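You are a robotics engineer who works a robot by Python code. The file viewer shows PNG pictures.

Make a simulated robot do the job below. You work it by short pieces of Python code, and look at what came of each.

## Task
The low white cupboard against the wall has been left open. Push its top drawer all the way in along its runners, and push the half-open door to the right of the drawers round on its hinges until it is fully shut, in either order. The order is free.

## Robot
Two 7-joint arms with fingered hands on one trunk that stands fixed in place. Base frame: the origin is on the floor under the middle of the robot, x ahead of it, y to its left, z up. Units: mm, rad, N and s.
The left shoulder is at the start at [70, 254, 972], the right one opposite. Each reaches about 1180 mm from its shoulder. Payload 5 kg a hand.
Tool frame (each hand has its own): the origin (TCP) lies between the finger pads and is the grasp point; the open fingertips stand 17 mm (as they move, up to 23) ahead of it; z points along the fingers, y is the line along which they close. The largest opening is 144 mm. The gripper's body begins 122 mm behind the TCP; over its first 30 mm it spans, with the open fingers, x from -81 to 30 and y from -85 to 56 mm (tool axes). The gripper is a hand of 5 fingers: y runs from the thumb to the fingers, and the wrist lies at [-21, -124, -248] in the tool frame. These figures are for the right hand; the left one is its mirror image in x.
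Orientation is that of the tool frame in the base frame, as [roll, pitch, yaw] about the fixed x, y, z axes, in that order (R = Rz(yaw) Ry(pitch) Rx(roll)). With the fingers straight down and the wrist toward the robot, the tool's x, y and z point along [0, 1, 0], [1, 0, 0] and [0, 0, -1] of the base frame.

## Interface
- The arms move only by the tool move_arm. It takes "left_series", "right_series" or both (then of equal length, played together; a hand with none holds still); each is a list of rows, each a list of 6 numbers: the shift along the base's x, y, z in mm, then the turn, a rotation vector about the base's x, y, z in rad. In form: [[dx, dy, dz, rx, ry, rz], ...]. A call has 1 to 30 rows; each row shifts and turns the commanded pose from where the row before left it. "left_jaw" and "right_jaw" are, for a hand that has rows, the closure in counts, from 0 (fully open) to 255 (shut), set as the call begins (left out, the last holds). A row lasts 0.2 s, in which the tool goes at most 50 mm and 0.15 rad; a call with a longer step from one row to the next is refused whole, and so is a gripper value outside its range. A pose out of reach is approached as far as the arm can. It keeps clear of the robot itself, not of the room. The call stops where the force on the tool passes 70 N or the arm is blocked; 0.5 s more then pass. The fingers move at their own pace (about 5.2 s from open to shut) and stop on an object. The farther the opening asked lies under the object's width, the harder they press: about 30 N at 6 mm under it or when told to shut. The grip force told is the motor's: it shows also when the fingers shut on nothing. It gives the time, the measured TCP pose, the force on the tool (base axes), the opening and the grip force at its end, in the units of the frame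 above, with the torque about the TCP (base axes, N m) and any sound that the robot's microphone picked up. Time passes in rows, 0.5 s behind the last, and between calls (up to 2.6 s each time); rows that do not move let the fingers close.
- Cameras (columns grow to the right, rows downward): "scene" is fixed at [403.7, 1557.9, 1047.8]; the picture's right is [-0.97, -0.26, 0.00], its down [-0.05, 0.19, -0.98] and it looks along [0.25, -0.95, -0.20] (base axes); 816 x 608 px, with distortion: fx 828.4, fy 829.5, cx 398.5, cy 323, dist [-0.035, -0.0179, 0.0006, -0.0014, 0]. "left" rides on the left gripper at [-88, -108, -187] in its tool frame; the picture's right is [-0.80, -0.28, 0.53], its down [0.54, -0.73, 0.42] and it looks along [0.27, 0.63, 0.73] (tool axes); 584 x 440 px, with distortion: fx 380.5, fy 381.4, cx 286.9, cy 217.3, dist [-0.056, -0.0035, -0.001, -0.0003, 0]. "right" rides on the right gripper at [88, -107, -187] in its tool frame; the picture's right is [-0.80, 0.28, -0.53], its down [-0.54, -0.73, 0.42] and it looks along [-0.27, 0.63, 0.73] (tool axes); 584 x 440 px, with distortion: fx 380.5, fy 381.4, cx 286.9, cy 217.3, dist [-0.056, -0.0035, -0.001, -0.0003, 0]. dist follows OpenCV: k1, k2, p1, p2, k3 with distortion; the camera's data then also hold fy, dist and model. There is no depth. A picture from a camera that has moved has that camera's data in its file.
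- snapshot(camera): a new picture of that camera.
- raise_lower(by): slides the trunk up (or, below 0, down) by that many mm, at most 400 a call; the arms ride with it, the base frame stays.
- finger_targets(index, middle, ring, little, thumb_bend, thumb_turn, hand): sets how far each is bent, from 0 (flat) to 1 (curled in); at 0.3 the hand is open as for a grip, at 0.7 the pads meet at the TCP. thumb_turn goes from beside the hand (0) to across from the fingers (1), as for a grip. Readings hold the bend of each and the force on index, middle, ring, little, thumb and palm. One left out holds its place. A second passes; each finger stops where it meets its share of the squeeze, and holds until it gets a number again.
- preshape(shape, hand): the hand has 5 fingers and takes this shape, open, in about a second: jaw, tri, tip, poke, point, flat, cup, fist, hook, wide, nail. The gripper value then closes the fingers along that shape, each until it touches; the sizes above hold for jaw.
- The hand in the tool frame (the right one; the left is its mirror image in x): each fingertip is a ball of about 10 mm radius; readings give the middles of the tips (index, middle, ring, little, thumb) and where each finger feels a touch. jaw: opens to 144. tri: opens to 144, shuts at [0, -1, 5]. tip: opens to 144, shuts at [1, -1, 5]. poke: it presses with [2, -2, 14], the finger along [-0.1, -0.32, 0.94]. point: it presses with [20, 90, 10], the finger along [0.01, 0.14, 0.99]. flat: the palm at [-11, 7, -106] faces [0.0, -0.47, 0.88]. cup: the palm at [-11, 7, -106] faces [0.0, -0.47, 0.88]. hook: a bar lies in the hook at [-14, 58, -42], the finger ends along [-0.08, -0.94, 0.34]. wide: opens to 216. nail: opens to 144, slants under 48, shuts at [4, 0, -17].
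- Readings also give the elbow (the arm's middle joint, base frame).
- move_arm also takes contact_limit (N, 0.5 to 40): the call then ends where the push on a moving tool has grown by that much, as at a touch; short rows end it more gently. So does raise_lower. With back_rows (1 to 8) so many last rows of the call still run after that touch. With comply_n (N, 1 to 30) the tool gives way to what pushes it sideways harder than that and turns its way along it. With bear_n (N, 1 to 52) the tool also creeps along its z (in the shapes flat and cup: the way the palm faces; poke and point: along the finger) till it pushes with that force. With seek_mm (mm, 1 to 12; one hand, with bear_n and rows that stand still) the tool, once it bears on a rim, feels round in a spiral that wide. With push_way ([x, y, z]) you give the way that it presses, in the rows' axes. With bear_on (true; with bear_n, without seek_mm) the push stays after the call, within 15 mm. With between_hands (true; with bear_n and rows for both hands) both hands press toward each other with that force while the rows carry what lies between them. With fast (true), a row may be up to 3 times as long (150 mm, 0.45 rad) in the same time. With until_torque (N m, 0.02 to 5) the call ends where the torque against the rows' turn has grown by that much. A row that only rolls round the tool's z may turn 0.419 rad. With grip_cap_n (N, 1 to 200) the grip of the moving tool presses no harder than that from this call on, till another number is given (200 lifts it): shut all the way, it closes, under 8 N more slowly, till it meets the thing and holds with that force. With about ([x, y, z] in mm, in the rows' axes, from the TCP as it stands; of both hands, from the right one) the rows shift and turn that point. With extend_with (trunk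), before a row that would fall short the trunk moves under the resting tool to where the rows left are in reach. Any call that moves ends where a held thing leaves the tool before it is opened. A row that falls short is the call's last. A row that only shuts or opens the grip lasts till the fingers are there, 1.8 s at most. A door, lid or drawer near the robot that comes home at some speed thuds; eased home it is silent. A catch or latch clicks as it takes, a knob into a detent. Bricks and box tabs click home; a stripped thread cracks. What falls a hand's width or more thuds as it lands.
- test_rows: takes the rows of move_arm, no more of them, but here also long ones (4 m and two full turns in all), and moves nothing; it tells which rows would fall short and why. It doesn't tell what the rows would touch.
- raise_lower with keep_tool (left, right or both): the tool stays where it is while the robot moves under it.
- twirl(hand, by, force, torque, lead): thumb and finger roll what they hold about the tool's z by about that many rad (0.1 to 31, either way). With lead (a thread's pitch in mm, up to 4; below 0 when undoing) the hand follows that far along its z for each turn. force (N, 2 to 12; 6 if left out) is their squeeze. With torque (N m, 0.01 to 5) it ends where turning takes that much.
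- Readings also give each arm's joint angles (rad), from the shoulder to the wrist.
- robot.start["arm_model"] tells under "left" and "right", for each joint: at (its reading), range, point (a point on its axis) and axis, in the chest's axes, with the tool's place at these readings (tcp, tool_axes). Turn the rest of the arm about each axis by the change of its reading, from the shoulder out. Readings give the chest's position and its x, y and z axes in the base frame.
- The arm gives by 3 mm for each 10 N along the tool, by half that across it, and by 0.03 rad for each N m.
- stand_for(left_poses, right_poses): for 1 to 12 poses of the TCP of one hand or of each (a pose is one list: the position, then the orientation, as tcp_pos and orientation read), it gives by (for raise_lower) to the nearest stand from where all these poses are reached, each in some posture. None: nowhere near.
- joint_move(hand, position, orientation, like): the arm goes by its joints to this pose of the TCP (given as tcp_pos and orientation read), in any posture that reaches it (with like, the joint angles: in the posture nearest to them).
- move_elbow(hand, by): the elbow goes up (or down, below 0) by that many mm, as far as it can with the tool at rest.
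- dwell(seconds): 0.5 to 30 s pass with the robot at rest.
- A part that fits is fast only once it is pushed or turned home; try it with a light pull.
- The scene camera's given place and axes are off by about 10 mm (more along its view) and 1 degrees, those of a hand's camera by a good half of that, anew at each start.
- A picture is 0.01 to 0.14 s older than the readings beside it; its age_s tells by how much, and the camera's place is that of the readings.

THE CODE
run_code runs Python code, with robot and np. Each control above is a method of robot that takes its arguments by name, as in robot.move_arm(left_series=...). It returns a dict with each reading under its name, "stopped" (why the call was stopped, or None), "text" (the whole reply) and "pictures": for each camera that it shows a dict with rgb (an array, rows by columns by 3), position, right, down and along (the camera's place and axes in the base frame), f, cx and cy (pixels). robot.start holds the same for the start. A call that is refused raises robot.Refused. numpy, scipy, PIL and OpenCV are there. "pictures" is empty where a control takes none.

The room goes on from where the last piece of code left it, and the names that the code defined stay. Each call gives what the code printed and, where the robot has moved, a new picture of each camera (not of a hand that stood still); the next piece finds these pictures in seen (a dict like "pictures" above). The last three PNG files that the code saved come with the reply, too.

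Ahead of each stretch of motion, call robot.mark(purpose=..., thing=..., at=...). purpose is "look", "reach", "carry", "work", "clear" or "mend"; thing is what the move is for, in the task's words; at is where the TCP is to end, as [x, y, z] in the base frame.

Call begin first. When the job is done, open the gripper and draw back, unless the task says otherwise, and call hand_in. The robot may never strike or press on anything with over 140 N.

Request:
begin()

```text
The code runs in /workdir/runs/start0.
clock: 0.0
left_tcp_pos: [763.7, 298.2, 910.0]
left_orientation: [-3.139, 0.001, 1.571]
left_ft_force: [-0.7, -1.1, -0.1]
left_ft_torque: [0.0, 0.0, -0.02]
left_width: 143.7
left_finger_force: 0.0
left_shape: jaw
left_bend: [0.3, 0.3, 0.3, 0.3, 0.3, 0.97]
left_finger forces: [0.0, 0.1, 0.1, 0.0, 0.0, 0.0]
left_fingertips: [[-8.8, 80.6, 4.6], [15.6, 82.9, 5.8], [38.9, 83.2, -0.2], [60.8, 79.6, -26.2], [-0.2, -83.7, 3.3]]
left_joint angles: [1.086, 0.557, -0.358, 1.854, 0.724, -2.019, 0.501]
left_elbow: [441.2, 490.2, 811.2]
right_tcp_pos: [813.9, -199.6, 837.2]
right_orientation: [-3.141, -0.001, 1.572]
right_ft_force: [0.3, 0.0, -1.0]
right_ft_torque: [-0.01, -0.06, 0.02]
right_width: 143.6
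right_finger_force: 0.1
right_shape: jaw
right_bend: [0.3, 0.3, 0.3, 0.3, 0.3, 0.97]
right_finger forces: [0.0, 0.1, 0.0, 0.0, 0.0, 0.0]
right_fingertips: [[9.4, 80.3, 5.1], [-16.3, 82.4, 6.9], [-38.3, 82.8, -0.4], [-61.1, 80.4, -26.3], [0.0, -82.5, 2.6]]
right_joint angles: [1.038, 0.407, -0.48, 1.77, 0.557, -1.908, 0.55]
right_elbow: [461.0, -424.8, 778.4]
trunk travel left (down, up): [-70.0, 870.0]
chest position: [6.5, -0.4, 971.8]
chest axes: [[1.0, -0.0002, -0.0064], [0.0002, 1.0, -0.0005], [0.0064, 0.0005, 1.0]]
at 0 s; pictures: scene, right, left
```

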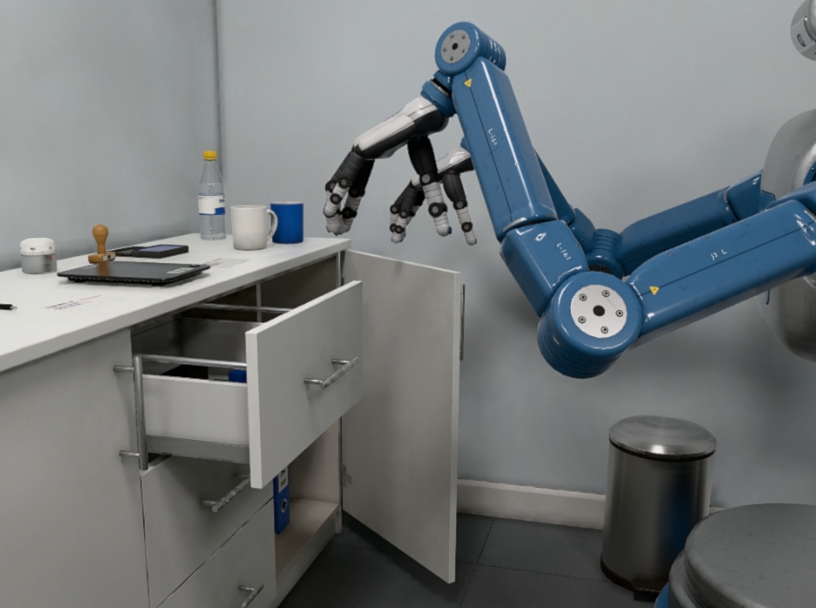

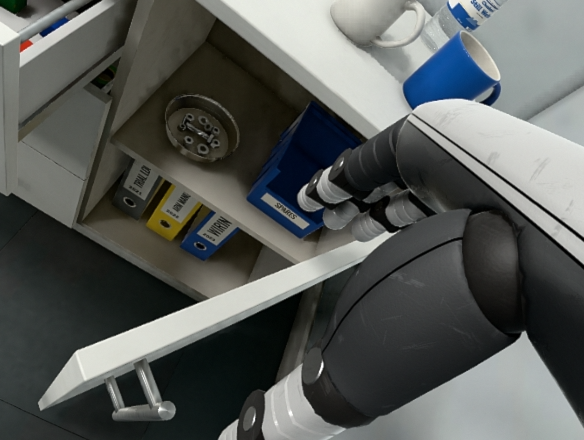

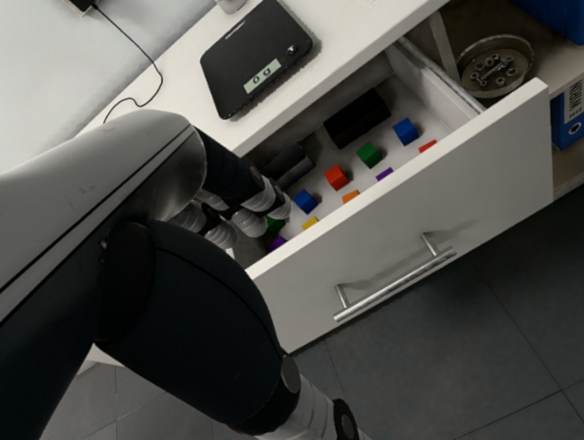

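```python
from PIL import Image
import cv2
S=robot.start
print(S.keys())
P0=S['pictures']
for k,p in P0.items():
    print(k,{a:(b if a!='rgb' else b.shape) for a,b in p.items()})
    im=Image.fromarray(p['rgb']); im.resize((im.width*2,im.height*2),Image.LANCZOS).save(f'{k}0.png')
print(S['arm_model'])
```

```text
dict_keys(['stopped', 'text', 'clock', 'left_tcp_pos', 'left_orientation', 'left_ft_force', 'left_ft_torque', 'left_width', 'left_finger_force', 'left_shape', 'left_bend', 'left_finger forces', 'left_fingertips', 'left_joint angles', 'left_elbow', 'right_tcp_pos', 'right_orientation', 'right_ft_force', 'right_ft_torque', 'right_width', 'right_finger_force', 'right_shape', 'right_bend', 'right_finger forces', 'right_fingertips', 'right_joint angles', 'right_elbow', 'trunk travel left (down, up)', 'chest position', 'chest axes', 'pictures', 'arm_model'])
scene {'position': array([ 403.7, 1557.9, 1047.8]), 'right': array([-0.9656, -0.2599,  0.    ]), 'down': array([-0.0511,  0.1899, -0.9805]), 'along': array([ 0.2548, -0.9468, -0.1967]), 'f': 828.4, 'cx': 398.5, 'cy': 323.0, 'fy': 829.5, 'dist': array([-0.035 , -0.0179,  0.0006, -0.0014,  0.    ]), 'model': 'radial', 'age_s': 0.024, 'rgb': (608, 816, 3)}
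right {'position': array([ 706.8, -112.3, 1025.4]), 'right': array([ 0.2863, -0.7956,  0.534 ]), 'down': array([-0.7264, -0.5436, -0.4204]), 'along': array([ 0.6247, -0.2676, -0.7336]), 'f': 380.5, 'cx': 286.9, 'cy': 217.3, 'fy': 381.4, 'dist': array([-0.056 , -0.0035, -0.001 , -0.0003,  0.    ]), 'model': 'radial', 'age_s': 0.048, 'rgb': (440, 584, 3)}
left {'position': array([ 656.6,  209.8, 1098. ]), 'right': array([-0.2842, -0.7958, -0.5347]), 'down': array([-0.7262,  0.5427, -0.4219]), 'along': array([ 0.626 ,  0.2683, -0.7323]), 'f': 380.5, 'cx': 286.9, 'cy': 217.3, 'fy': 381.4, 'dist': array([-0.056 , -0.0035, -0.001 , -0.0003,  0.    ]), 'model': 'radial', 'age_s': 0.032, 'rgb': (440, 584, 3)}
{'left': {'at': [1.08577, 0.55763, -0.35779, 1.85441, 0.72379, -2.01865, 0.50143], 'range': [[-1.15192, 2.96706], [-0.40143, 2.56563], [-2.56563, 2.56563], [0.03491, 2.51327], [-2.86234, 2.86234], [-2.00713, 2.00713], [-3.00197, 3.00197]], 'point': [[63.8, 171.2, 0.9], [63.8, 253.3, 1.0], [169.5, 327.6, -53.9], [437.2, 490.5, -155.6], [518.5, 445.5, -47.3], [624.6, 318.1, 195.1], [658.2, 318.1, 151.6]], 'axis': [[0.0, -1.0, -0.0005], [0.4606, -0.0004, 0.8876], [-0.7532, -0.5293, 0.3906], [0.2786, -0.7946, -0.5395], [-0.3614, 0.4337, -0.8254], [-0.3805, -0.8768, -0.2941], [-0.6109, -0.0005, 0.7917]], 'slides': [False, False, False, False, False, False, False], 'tcp': [751.8, 297.0, -51.7], 'tool_axes': [[-0.0001, 1.0, 0.0006], [0.9999, 0.0001, 0.0114], [0.0114, 0.0006, -0.9999]]}, 'right': {'at': [1.03847, 0.40614, -0.47962, 1.76941, 0.55676, -1.90834, 0.55013], 'range': [[-1.15192, 2.96706], [-0.40143, 2.56563], [-2.56563, 2.56563], [0.03491, 2.51327], [-2.86234, 2.86234], [-2.00713, 2.00713], [-3.00197, 3.00197]], 'point': [[63.8, -172.1, 0.8], [63.8, -254.2, 0.7], [175.4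, -309.6, -64.0], [456.8, -424.0, -191.4], [548.5, -366.5, -98.4], [676.1, -221.7, 123.0], [709.7, -221.7, 79.5]], 'axis': [[0.0, -1.0, -0.0005], [-0.502, 0.0004, -0.8649], [0.7945, -0.3948, -0.4613], [-0.0715, -0.8153, 0.5746], [0.4344, 0.4931, 0.7538], [0.4137, -0.8526, 0.3193], [0.6112, 0.0001, -0.7915]], 'slides': [False, False, False, False, False, False, False], 'tcp': [803.3, -200.3, -123.7], 'tool_axes': [[0.0001, 1.0, 0.0002], [0.9999, -0.0001, 0.0117], [0.0117, 0.0002, -0.9999]]}}
at 0 s; pictures: scene0.png, right0.png, left0.png
```

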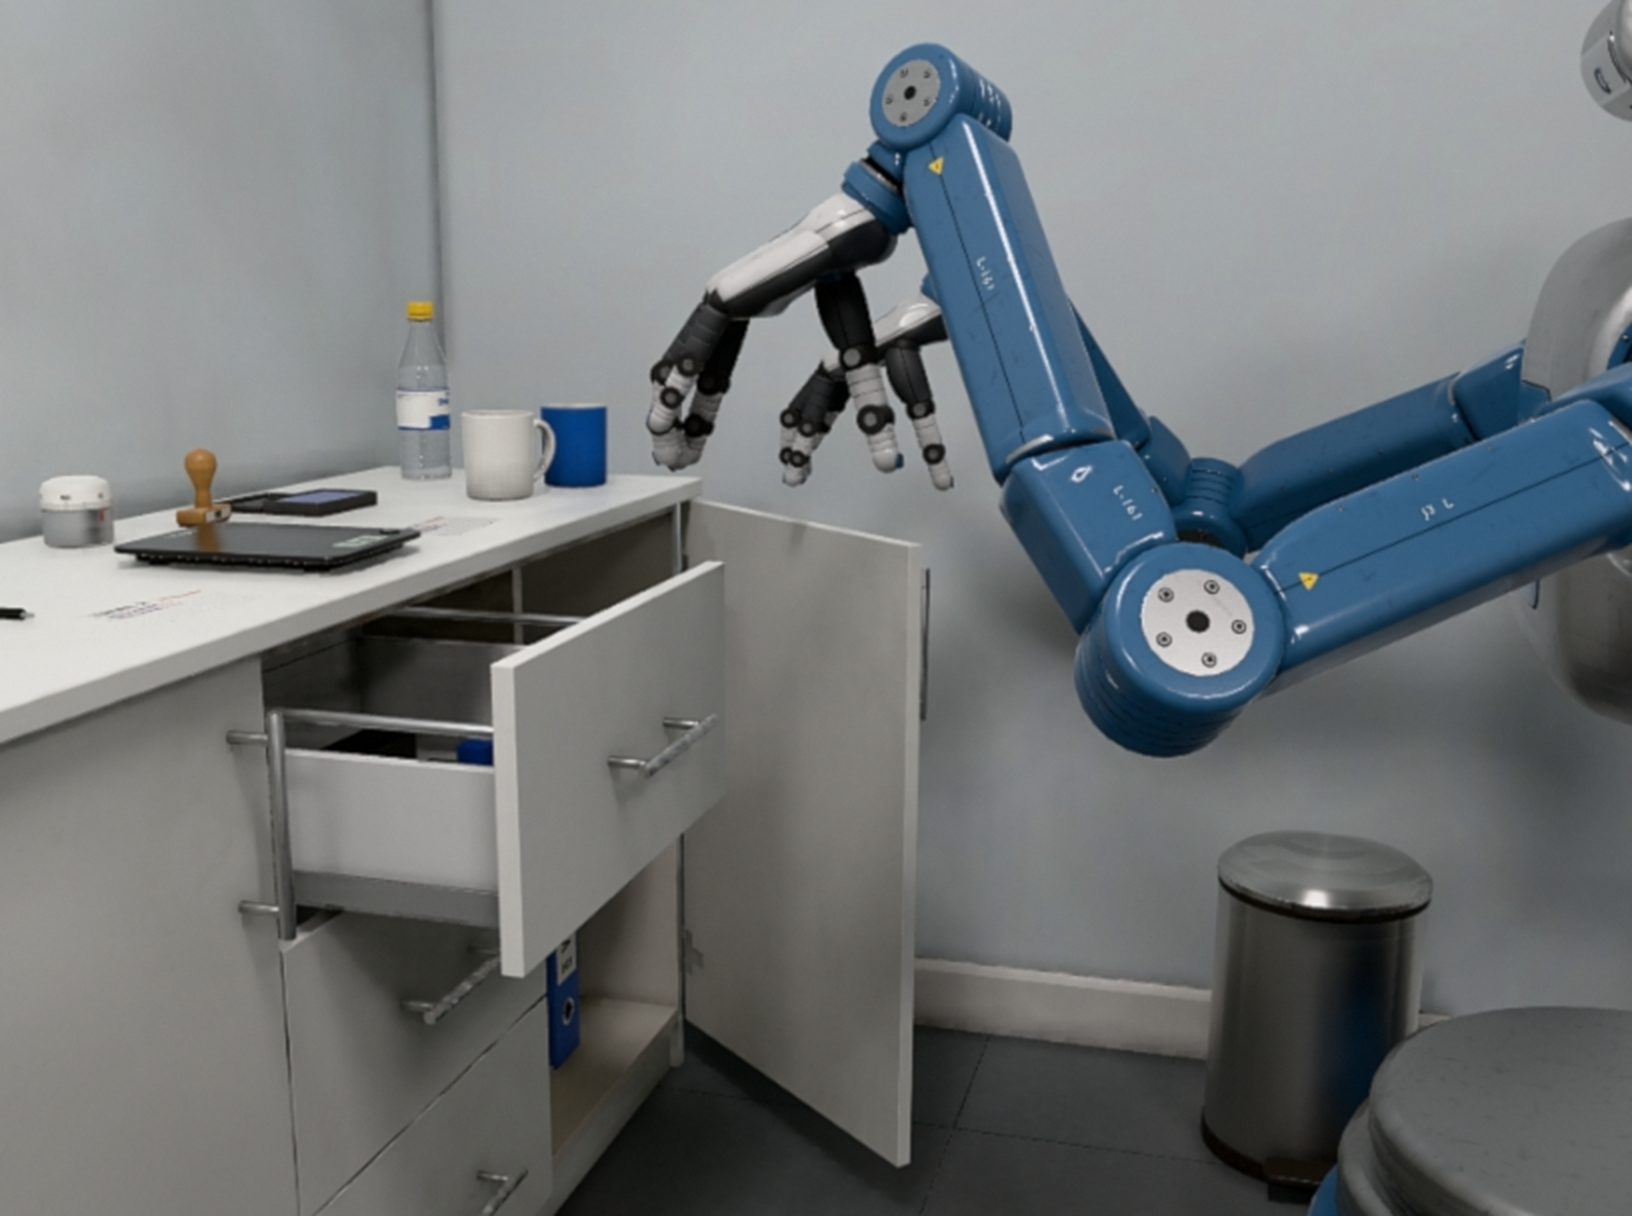

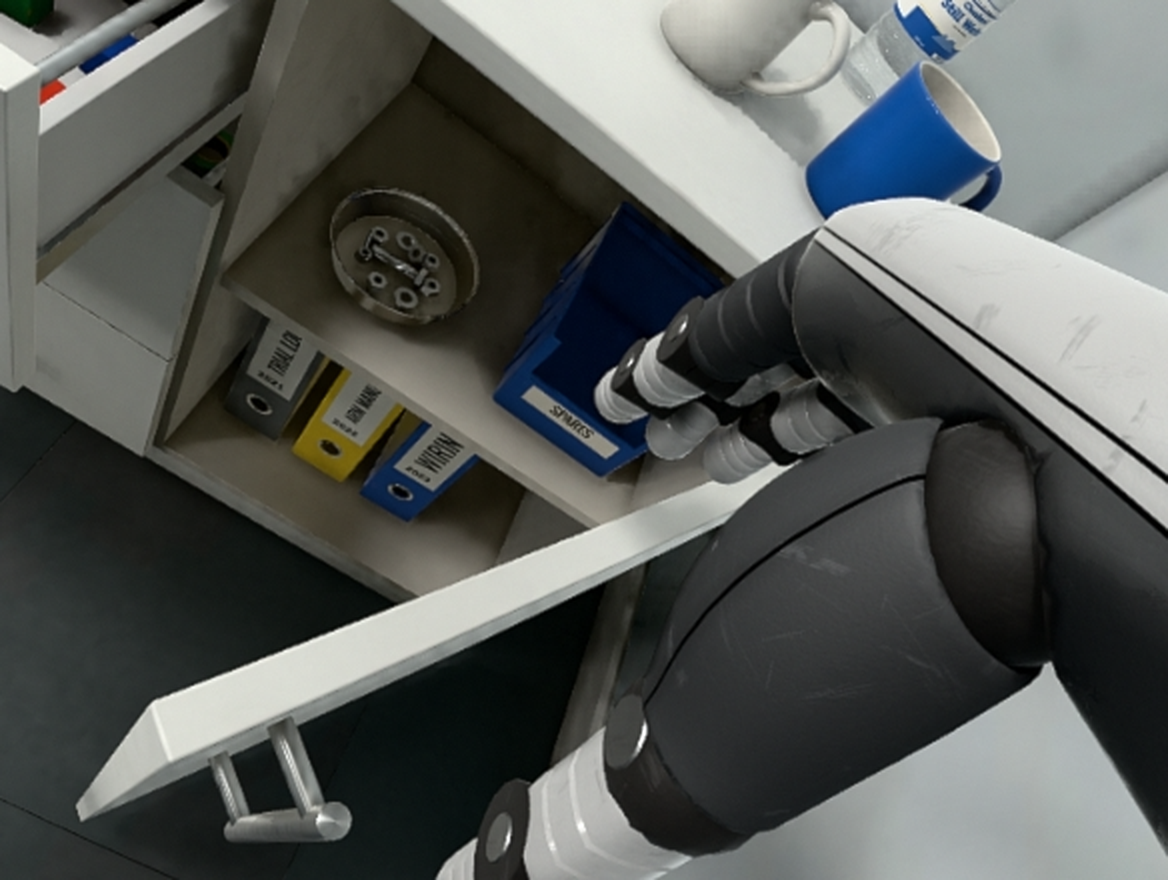

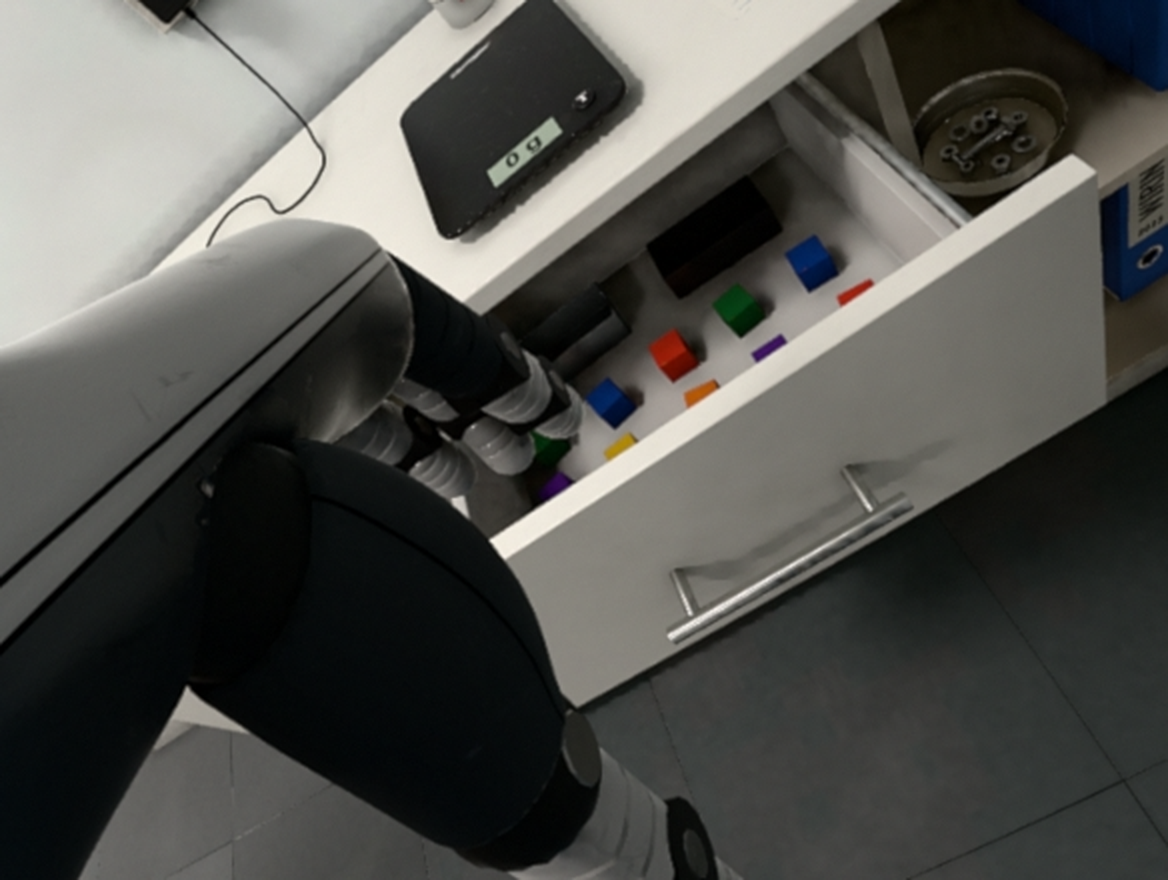

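```python
from scipy.spatial.transform import Rotation as Rot
def Kof(p): return np.array([[p['f'],0,p['cx']],[0,p['fy'],p['cy']],[0,0,1.]])
def Rof(p): return np.array([p['right'],p['down'],p['along']]).T
def ray(p,uv):
    n=cv2.undistortPoints(np.array([[uv]],float),Kof(p),np.array(p['dist'],float))[0,0]
    d=Rof(p)@np.array([n[0],n[1],1]); return np.array(p['position'],float),d/np.linalg.norm(d)
def proj(p,X):
    X=np.atleast_2d(np.array(X,float)); c=(X-p['position'])@Rof(p)
    return cv2.projectPoints(c,np.zeros(3),np.zeros(3),Kof(p),np.array(p['dist'],float))[0][:,0]
def tri(obs):
    A=np.zeros((3,3));b=np.zeros(3);rs=[]
    for p,uv in obs:
        o,d=ray(p,uv);M=np.eye(3)-np.outer(d,d);A+=M;b+=M@o;rs.append((o,M))
    X=np.linalg.solve(A,b); return X.round(1),[round(float(np.linalg.norm(M@(X-o))),1) for o,M in rs]
def onpl(p,uv,ax,v):
    o,d=ray(p,uv); return (o+d*(v-o[ax])/d[ax]).round(1)
h=lambda u,v:((u+.5)/2-.5,(v+.5)/2-.5)
sc,L,R=P0['scene'],P0['left'],P0['right']
F={'dr top right front':[(sc,h(723,563)),(L,h(1096,172)),(R,h(6,90))],
'dr top right back':[(sc,h(708,561)),(L,h(1073,154)),(R,h(40,68))],
'dr bot right':[(sc,h(724,795)),(L,h(1106,403))],
'handle R':[(sc,h(714,719)),(L,h(908,502))],
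'handle L':[(sc,h(646,768)),(L,h(672,636))],
'post L':[(sc,h(611,763)),(L,h(677,572))],
'post R':[(sc,h(666,723)),(L,h(848,469))],
'door top outer':[(sc,h(921,545)),(R,h(170,762))],
'door top inner':[(sc,h(909,546)),(R,h(155,701))],
'door bot outer':[(sc,h(909,1163)),(R,h(82,821))],
'door bot inner':[(sc,h(897,1166)),(R,h(77,806))],
'door handle top':[(sc,h(926,570)),(R,h(335,820))],
'door handle bot':[(sc,h(923,718)),(R,h(232,830))],
'dr2 bot right':[(sc,h(547,995)),(R,h(170,360))],
}
for k,o in F.items(): print(k,*tri(o))
def crop(p,box,s,name):
    im=Image.fromarray(p['rgb']).crop(box); im.resize((im.width*s,im.height*s),Image.BICUBIC).save(name)
crop(sc,(300,220,500,420),6,'a.png');crop(sc,(100,300,300,520),6,'b.png');crop(sc,(250,440,480,608),6,'c.png')
```

```text
dr top right front [882.4  43.3 799.3] [12.8, 14.7, 9.2]
dr top right back [897.6  43.1 800.2] [13.2, 15.3, 9.3]
dr bot right [876.4  55.9 580.7] [6.7, 6.7]
handle R [839.6 196.4 692.9] [7.5, 7.5]
handle L [844.9 352.  688. ] [9.4, 9.4]
post L [881.8 334.4 684.2] [9.6, 9.6]
post R [877.9 213.3 689.8] [8.6, 8.6]
door top outer [ 728.2 -125.8  812.8] [4.4, 4.4]
door top inner [ 738.7 -115.2  813. ] [4.3, 4.3]
door bot outer [ 732.7 -125.5  111.8] [6.2, 6.2]
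door bot inner [ 743.1 -114.   112.8] [5.2, 5.2]
door handle top [ 734.7 -177.5  778.9] [6.8, 6.8]
door handle bot [ 735.5 -177.8  615.1] [6.8, 6.8]
dr2 bot right [1086.2   38.9  341.8] [0.8, 0.8]
at 0 s; pictures: a.png, b.png, c.png
```

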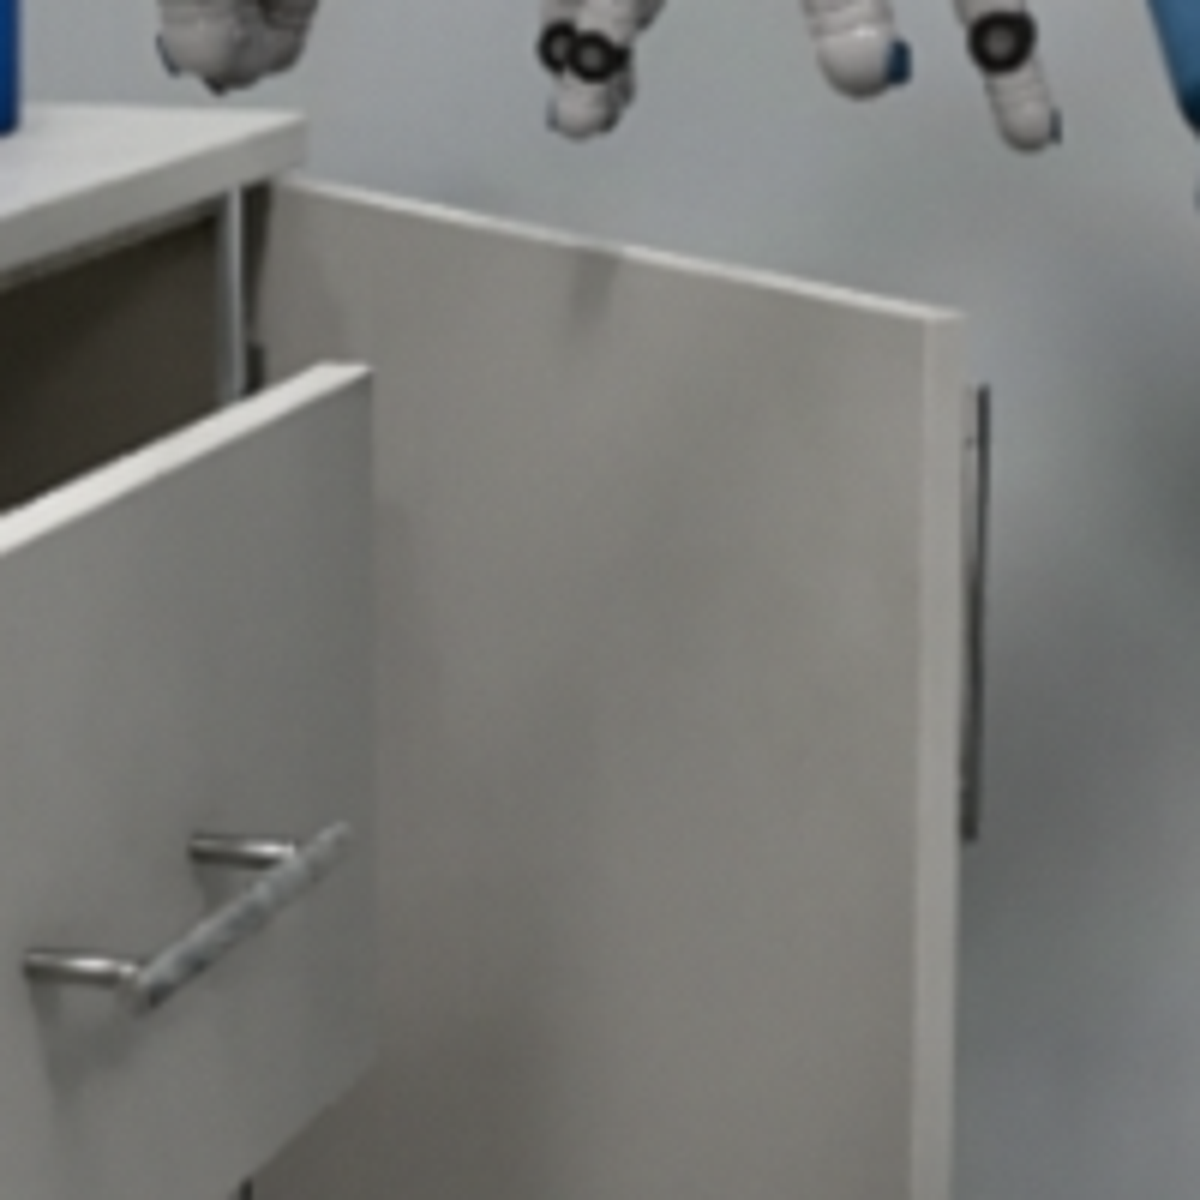

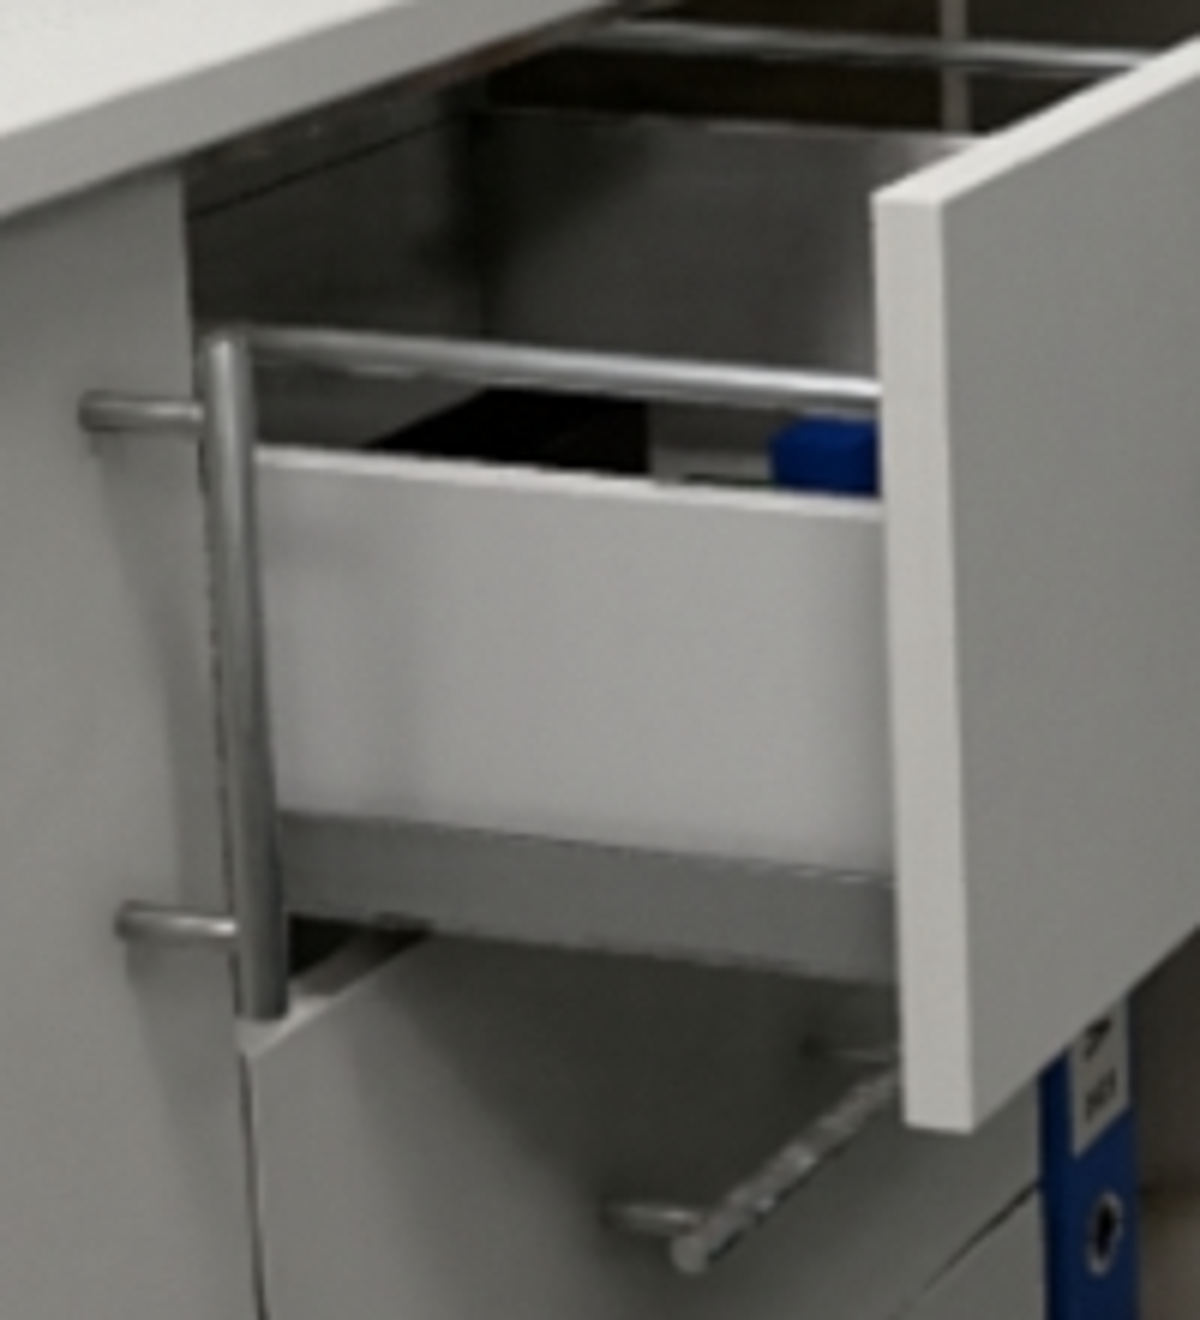

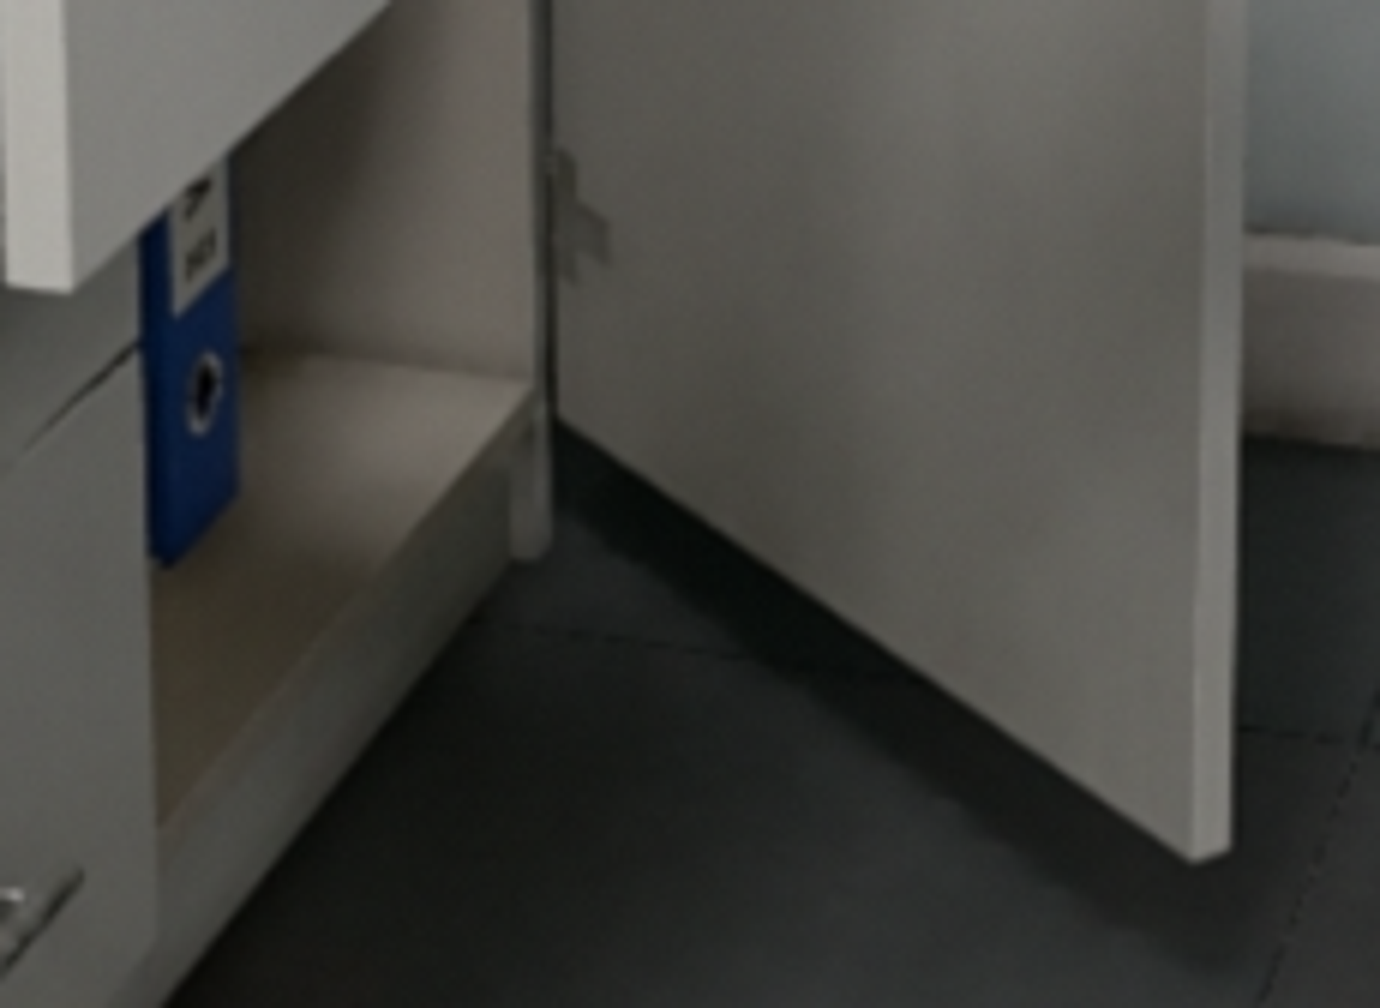

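```python
from scipy.optimize import least_squares
def Rt(o): return Rot.from_euler('xyz',o).as_matrix()
def tips(r,hd): return np.array(r[hd+'_tcp_pos'])+np.array(r[hd+'_fingertips'])@Rt(r[hd+'_orientation']).T
def adj(p,v):
    q=dict(p); M=Rof(p)@Rot.from_rotvec(v[3:]).as_matrix()
    q['right'],q['down'],q['along']=M.T; q['position']=p['position']+Rof(p)@v[:3]; return q
ca=lambda u,v:(300+(u+.5)/6-.5,220+(v+.5)/6-.5)
cb=lambda u,v:(100+(u+.5)/6-.5,300+(v+.5)/6-.5)
cc=lambda u,v:(250+(u+.5)/6-.5,440+(v+.5)/6-.5)
names=['x0','y0','psi','w','d','zt','zb','t','W','th','z0','z2','hl','hp','ho','ztop','ov','oe']
x0=[1086,40,0,460,205,810,580,17,480,0.85,110,342,80,62,38,835,15,15]
def model(m):
    g=dict(zip(names,m)); globals()['G']=g
    Rz=Rot.from_euler('z',g['psi']).as_matrix()
    C=lambda x,y,z: Rz@np.array([x,y,z])+[g['x0'],g['y0'],0]
    th=g['th'];W=g['W']
    D=lambda s,n,z: C(-s*np.sin(th)-n*np.cos(th),-W+s*np.cos(th)-n*np.sin(th),z) # n outward
    return g,C,D
def res(v,show=False):
    s,l,r=adj(sc,v[:6]),adj(L,v[6:12]),adj(R,v[12:18])
    g,C,D=model(v[18:]); w,d,zt,zb,t,W=[g[k] for k in['w','d','zt','zb','t','W']]; zm=(zt+zb)/2
    O=[(s,ca(373,368),C(-d,0,zt)),(l,h(1096,172),C(-d,0,zt)),(r,h(6,90),C(-d,0,zt)),
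    (s,ca(322,364),C(-d+t,0,zt)),(l,h(1073,154),C(-d+t,0,zt)),(r,h(40,68),C(-d+t,0,zt)),
    (s,h(724,795),C(-d,0,zb)),(l,h(1106,403),C(-d,0,zb)),
    (s,cb(942,203),C(-d,w,zt)),(s,cb(874,196),C(-d+t,w,zt)),(s,cb(974,1132),C(-d,w,zb)),(s,cb(907,1125),C(-d+t,w,zb)),
    (s,cb(250,1055),C(0,w,zb-3)),(r,h(211,207),C(0,0,zb-3)),
    (s,cc(140,345),C(0,0,g['z2'])),(r,h(168,360),C(0,0,g['z2'])),(r,h(143,456),C(0,0,g['z0'])),
    (s,ca(345,830),C(-d-g['ho'],w/2-g['hl'],zm)),(l,h(908,502),C(-d-g['ho'],w/2-g['hl'],zm)),
    (s,ca(138,992),C(-d-g['ho'],w/2+g['hl'],zm)),(l,h(672,636),C(-d-g['ho'],w/2+g['hl'],zm)),
    (s,ca(28,964),C(-d,w/2+g['hp'],zm)),(l,h(677,572),C(-d,w/2+g['hp'],zm)),
    (s,ca(192,846),C(-d,w/2-g['hp'],zm)),(l,h(848,469),C(-d,w/2-g['hp'],zm)),
    (s,ca(965,316),D(W-3,0,zt)),(r,h(170,762),D(W-3,0,zt)),
    (s,ca(926,320),D(W-3,-t,zt)),(r,h(155,701),D(W-3,-t,zt)),
    (s,cc(1231,850),D(W-3,0,g['z0'])),(r,h(82,821),D(W-3,0,g['z0'])),
    (s,cc(1194,862),D(W-3,-t,g['z0'])),(r,h(77,806),D(W-3,-t,g['z0'])),
    (s,cc(556,415),D(0,-t,g['z0'])),
    (s,cc(550,550),C(t+2,-W,0)),
    (s,ca(305,116),C(-g['ov'],-W-g['oe'],g['ztop'])),
    (s,ca(857,60),tips(S,'left')[4]),(s,ca(1026,122),tips(S,'right')[4]),
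    ]
    out=[]
    for p,uv,X in O:
        e=proj(p,X)[0]-uv; out+=list(e)
        if show: print(np.round(uv),e.round(1),X.round())
    # lines
    for p,uv,A,B in [(l,h(505,561),C(-d,0,zt),C(-d,w,zt)),(l,h(580,706),C(-d,0,zb),C(-d,w,zb)),
       (r,h(725,515),D(0,0,zt),D(W,0,zt)),(r,h(700,485),D(0,-t,zt),D(W,-t,zt)),
       (s,ca(300,190),D(0,-t,zt),D(W,-t,zt)),
       (s,h(0,714),C(-g['ov'],0,g['ztop']),C(-g['ov'],100,g['ztop'])),
       (l,h(470,295),C(-g['ov'],0,g['ztop']),C(-g['ov'],100,g['ztop'])),(l,h(860,0),C(-g['ov'],0,g['ztop']),C(-g['ov'],100,g['ztop'])),
       (r,h(440,0),C(-g['ov'],0,g['ztop']),C(-g['ov'],100,g['ztop'])),(r,h(757,259),C(-g['ov'],0,g['ztop']),C(-g['ov'],100,g['ztop']))]:
        o,dd=ray(p,uv); n=np.cross(A-o,B-o); n/=np.linalg.norm(n); out.append(n@dd*p['f'])
        if show: print('line',np.round(uv),round(out[-1],1))
    out+=list(v[:6]/[10,10,15,.017,.017,.017])+list(v[6:12]/[6,6,8,.01,.01,.01])+list(v[12:18]/[6,6,8,.01,.01,.01])
    return np.array(out)
sol=least_squares(res,np.r_[np.zeros(18),x0],loss='soft_l1',x_scale='jac')
res(sol.x,True); print(sol.x[:18].round(3)); g,C,D=model(sol.x[18:]); print({k:round(v,3) for k,v in g.items()})
cov=np.linalg.pinv(sol.jac.T@sol.jac); print(dict(zip(names,np.sqrt(np.diag(cov))[18:].round(3))))
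print('hinge',D(0,0,0))
```

```text
[362. 281.] [-0.3  0. ] [896.  44. 777.]
[548.  86.] [0.7 0.2] [896.  44. 777.]
[ 3. 45.] [-0.1  0.1] [896.  44. 777.]
[353. 280.] [-0.2  0.3] [913.  44. 777.]
[536.  77.] [-0.4 -0. ] [913.  44. 777.]
[20. 34.] [0.2 0.4] [913.  44. 777.]
[362. 397.] [ 0.5 -0.5] [896.  44. 545.]
[553. 201.] [0.1 0.1] [896.  44. 545.]
[257. 333.] [-0.1 -0.6] [896. 512. 777.]
[245. 332.] [ 0.1 -0.2] [913. 512. 777.]
[262. 488.] [0.1 0.2] [896. 512. 545.]
[251. 487.] [0.6 0.1] [913. 512. 545.]
[141. 475.] [ 0.  -0.2] [1097.  512.  542.]
[105. 103.] [ 0.6 -0.7] [1097.   44.  542.]
[273. 497.] [-0.3 -0.3] [1097.   44.  306.]
[ 84. 180.] [0.2 0.6] [1097.   44.  306.]
[ 71. 228.] [-0.2  0.2] [1097.   44.   73.]
[357. 358.] [-1.   2.1] [857. 195. 661.]
[454. 251.] [ 0.2 -0.4] [857. 195. 661.]
[323. 385.] [0.  0.7] [857. 361. 661.]
[336. 318.] [0.5 0.5] [857. 361. 661.]
[304. 380.] [0.  0.2] [896. 342. 661.]
[338. 286.] [-0.7 -0.2] [896. 342. 661.]
[332. 361.] [0.1 0.4] [896. 214. 661.]
[424. 234.] [-0.6 -0.2] [896. 214. 661.]
[460. 272.] [ 0.1 -0.6] [ 736. -127.  777.]
[ 85. 381.] [ 0.9 -0.3] [ 736. -127.  777.]
[454. 273.] [ 0.1 -0.5] [ 747. -114.  777.]
[ 77. 350.] [-1.9  0.5] [ 747. -114.  777.]
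[455. 581.] [-0.1 -0.1] [ 736. -127.   73.]
[ 41. 410.] [-0.1  0.4] [ 736. -127.   73.]
[449. 583.] [0.  0.1] [ 747. -114.   73.]
[ 38. 403.] [-0.3 -0.4] [ 747. -114.   73.]
[342. 509.] [-0.  -0.1] [1108. -418.   73.]
[341. 531.] [ 0.1 -0.2] [1116. -431.    0.]
[350. 239.] [0.2 0.7] [1081. -432.  799.]
[442. 230.] [ 0.2 -0. ] [680. 298. 907.]
[471. 240.] [-0.5  0.3] [ 731. -200.  835.]
line [252. 280.] -0.5
line [290. 353.] -0.2
line [362. 257.] -0.7
line [350. 242.] -0.1
line [350. 251.] 0.4
line [ -0. 357.] -0.1
line [235. 147.] 1.2
line [430.  -0.] -0.4
line [220.  -0.] -0.4
line [378. 129.] -0.1
[ 7.422e+00  9.857e+00  1.479e+01 -1.500e-02 -1.100e-02 -5.000e-03
 -5.557e+00 -5.190e+00  1.550e+00  6.000e-03 -3.000e-03 -1.000e-03
 -3.119e+00  9.340e-01  3.485e+00 -4.000e-03  1.000e-03 -2.000e-03]
{'x0': np.float64(1097.29), 'y0': np.float64(44.009), 'psi': np.float64(-0.0), 'w': np.float64(467.501), 'd': np.float64(201.216), 'zt': np.float64(777.18), 'zb': np.float64(544.595), 't': np.float64(17.109), 'W': np.float64(474.633), 'th': np.float64(0.871), 'z0': np.float64(73.0), 'z2': np.float64(306.385), 'hl': np.float64(83.012), 'hp': np.float64(64.07), 'ho': np.float64(38.908), 'ztop': np.float64(799.461), 'ov': np.float64(15.766), 'oe': np.float64(1.006)}
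{'x0': np.float64(2.705), 'y0': np.float64(5.872), 'psi': np.float64(0.005), 'w': np.float64(3.35), 'd': np.float64(1.356), 'zt': np.float64(1.494), 'zb': np.float64(1.932), 't': np.float64(0.517), 'W': np.float64(3.414), 'th': np.float64(0.006), 'z0': np.float64(3.338), 'z2': np.float64(3.116), 'hl': np.float64(1.081), 'hp': np.float64(1.1), 'ho': np.float64(0.986), 'ztop': np.float64(3.884), 'ov': np.float64(7.019), 'oe': np.float64(22.845)}
hinge [1097.15729954 -430.62323402    0.        ]
at 0 s; pictures: none, as the robot has not moved
```

```python
V=sol.x.copy(); scA=adj(sc,V[:6]); LA=adj(L,V[6:12]); RA=adj(R,V[12:18])
print('wall foot',onpl(scA,h(916,1025),2,0),onpl(scA,h(1200,1060),2,0),'bin foot',onpl(scA,h(1290,1185),2,0))
print('door handle',tri([(scA,h(926,570)),(RA,h(335,820))]),tri([(scA,h(923,718)),(RA,h(232,830))]))
R0=np.array([[0,1,0],[1,0,0],[0,0,-1.]]).T
def Rtool(alpha,yaw): return Rot.from_euler('z',yaw).as_matrix()@Rot.from_euler('y',-(np.pi/2-alpha)).as_matrix()@R0
def rows_of(p0,R_0,poses):
    out=[];p=np.array(p0,float);Rm=R_0
    for q,Q in poses:
        out.append(list(np.r_[q-p,Rot.from_matrix(Q@Rm.T).as_rotvec()].astype(float)));p=q;Rm=Q
    return out
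def bez(pts,s):
    pts=[np.array(p,float) for p in pts]
    while len(pts)>1: pts=[a*(1-s)+b*s for a,b in zip(pts[:-1],pts[1:])]
    return pts[0]
def slerp(A,B,s): return Rot.from_rotvec(Rot.from_matrix(B@A.T).as_rotvec()*s).as_matrix()@A
ease=lambda s:0.5-0.5*np.cos(np.pi*np.clip(s,0,1))
tipL=np.array([-20,89,0.]); RL=Rtool(0.45,0)
pL=np.array(S['left_tcp_pos']);RL0=Rt(S['left_orientation'])
t0=pL+RL0@tipL; t1=np.array([868,278,742.])
N=16
poses=[]
for i in range(1,N+1):
    s=ease(i/N);Q=slerp(RL0,RL,s);t=bez([t0,[835,288,830],[825,278,748],t1],s);poses.append((t-Q@tipL,Q))
rows=rows_of(pL,RL0,poses);print(np.round([p for p,_ in poses]))
print(robot.test_rows(left_series=rows+[[45,0,0,0,0,0]]*5)['text'])
tipR=np.array([20,89,0.]);pR=np.array(S['right_tcp_pos']);RR0=Rt(S['right_orientation'])
Hh=D(0,0,0)
def door(th,s,n,z): return Hh+np.array([-s*np.sin(th)-n*np.cos(th),s*np.cos(th)-n*np.sin(th),z])
t0=pR+RR0@tipR;t1=door(.871,360,35,715);RR=Rtool(.4,.65)
poses=[]
for i in range(1,N+1):
    s=ease(i/N);Q=slerp(RR0,RR,s);t=bez([t0,door(.871,340,60,880),door(.871,360,100,740),t1],s);poses.append((t-Q@tipR,Q))
for th in np.linspace(.871,0,10):
    Q=Rtool(.4,.65*th/.871);poses.append((door(th,360,10,715)-Q@tipR,Q))
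print(np.round([p for p,_ in poses]))
print(robot.test_rows(right_series=rows_of(pR,RR0,poses)))
```

```text
wall foot [ 833.5 -634.7    0. ] [ 433.  -630.8    0. ] bin foot [ 314.9 -322.9    0. ]
door handle (array([ 744.3, -185.5,  740. ]), [1.5, 1.5]) (array([ 743.2, -182.4,  576.7]), [0.8, 0.8])
[[763. 298. 907.]
 [762. 299. 897.]
 [760. 300. 881.]
 [758. 301. 860.]
 [756. 302. 835.]
 [756. 302. 808.]
 [758. 302. 779.]
 [762. 302. 751.]
 [769. 301. 726.]
 [778. 300. 705.]
 [789. 299. 688.]
 [801. 299. 677.]
 [812. 298. 669.]
 [821. 298. 665.]
 [827. 298. 662.]
 [829. 298. 662.]]
every row is in reach
left fingertips at the last pose, as now bent (base frame): [[1093.0, 288.0, 734.0], [1094.0, 313.0, 734.0], [1089.0, 336.0, 738.0], [1064.0, 358.0, 746.0], [1020.0, 297.0, 587.0]]
[[ 811. -202.  837.]
 [ 803. -210.  837.]
 [ 790. -222.  835.]
 [ 775. -237.  829.]
 [ 760. -253.  818.]
 [ 746. -267.  801.]
 [ 736. -280.  778.]
 [ 731. -288.  751.]
 [ 730. -293.  723.]
 [ 735. -292.  696.]
 [ 744. -289.  674.]
 [ 754. -282.  657.]
 [ 765. -275.  645.]
 [ 775. -269.  638.]
 [ 781. -264.  634.]
 [ 784. -262.  633.]
 [ 800. -243.  633.]
 [ 820. -216.  633.]
 [ 843. -191.  633.]
 [ 868. -168.  633.]
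 [ 895. -148.  633.]
 [ 924. -130.  633.]
 [ 955. -116.  633.]
 [ 987. -104.  633.]
 [1019.  -96.  633.]
 [1052.  -91.  633.]]
{'stopped': None, 'text': 'every row is in reach\nright fingertips at the last pose, as now bent (base frame): [[1088.0, -82.0, 707.0], [1089.0, -107.0, 708.0], [1084.0, -130.0, 711.0], [1059.0, -152.0, 718.0], [1022.0, -91.0, 557.0]]', 'every row is in reach': '', 'right fingertips at the last pose, as now bent (base frame)': [[1088.0, -82.0, 707.0], [1089.0, -107.0, 708.0], [1084.0, -130.0, 711.0], [1059.0, -152.0, 718.0], [1022.0, -91.0, 557.0]], 'pictures': {}}
at 0 s; pictures: scene
```

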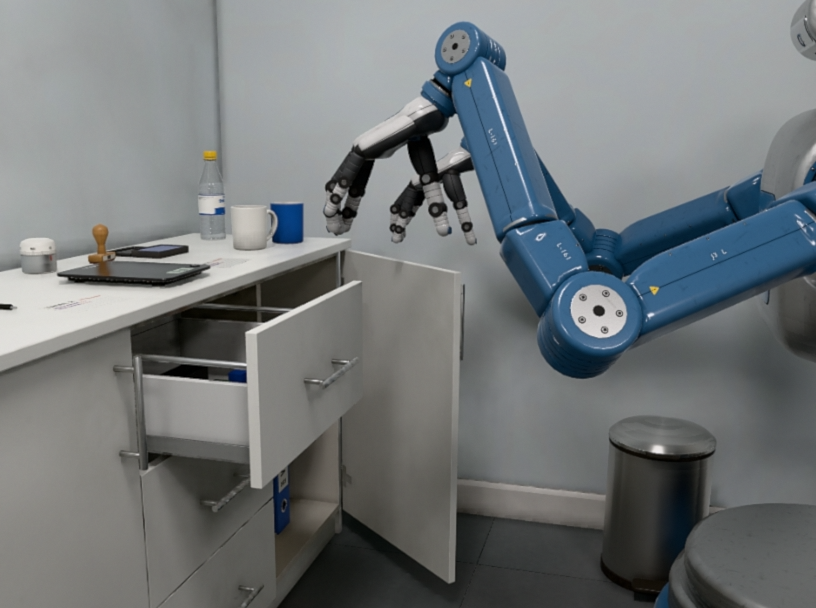

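```python
def show(r,hd):
    print('stopped:',r['stopped'],'clock',r.get('clock'))
    for k,v in r.items():
        if k.startswith(hd) or not (k.startswith('left') or k.startswith('right') or k in('text','pictures','stopped','clock','chest axes')): print(' ',k,v)
robot.mark(purpose='reach',thing='top drawer',at=[829,298,662])
r=robot.preshape(shape='point',hand='left'); show(r,'left')
p=robot.snapshot(camera='scene')['pictures']['scene']; crop(p,(300,60,500,260),5,'a.png')
```

```text
stopped: None clock 1.6
  left_tcp_pos [763.4, 298.5, 910.0]
  left_orientation [-3.139, 0.001, 1.573]
  left_ft_force [0.0, -0.3, -0.4]
  left_ft_torque [-0.01, -0.01, -0.01]
  left_width 0.0
  left_finger_force 0.1
  left_shape point
  left_bend [0.25, 0.99, 0.98, 0.97, 1.0, 0.6]
  left_finger forces [0.0, 0.0, 0.1, 0.1, 0.1, 0.0]
  left_fingertips [[-20.8, 93.9, -2.2], [13.9, -11.2, -78.3], [35.5, -13.5, -84.9], [53.2, -15.7, -89.0], [-25.8, 47.1, -38.9]]
  left_joint angles [1.086, 0.559, -0.358, 1.854, 0.723, -2.019, 0.501]
  left_elbow [443.5, 493.8, 814.1]
  trunk travel left (down, up) [-70.0, 870.0]
  chest position [6.4, -0.4, 971.8]
at 2 s; pictures: scene, left, a.png
```

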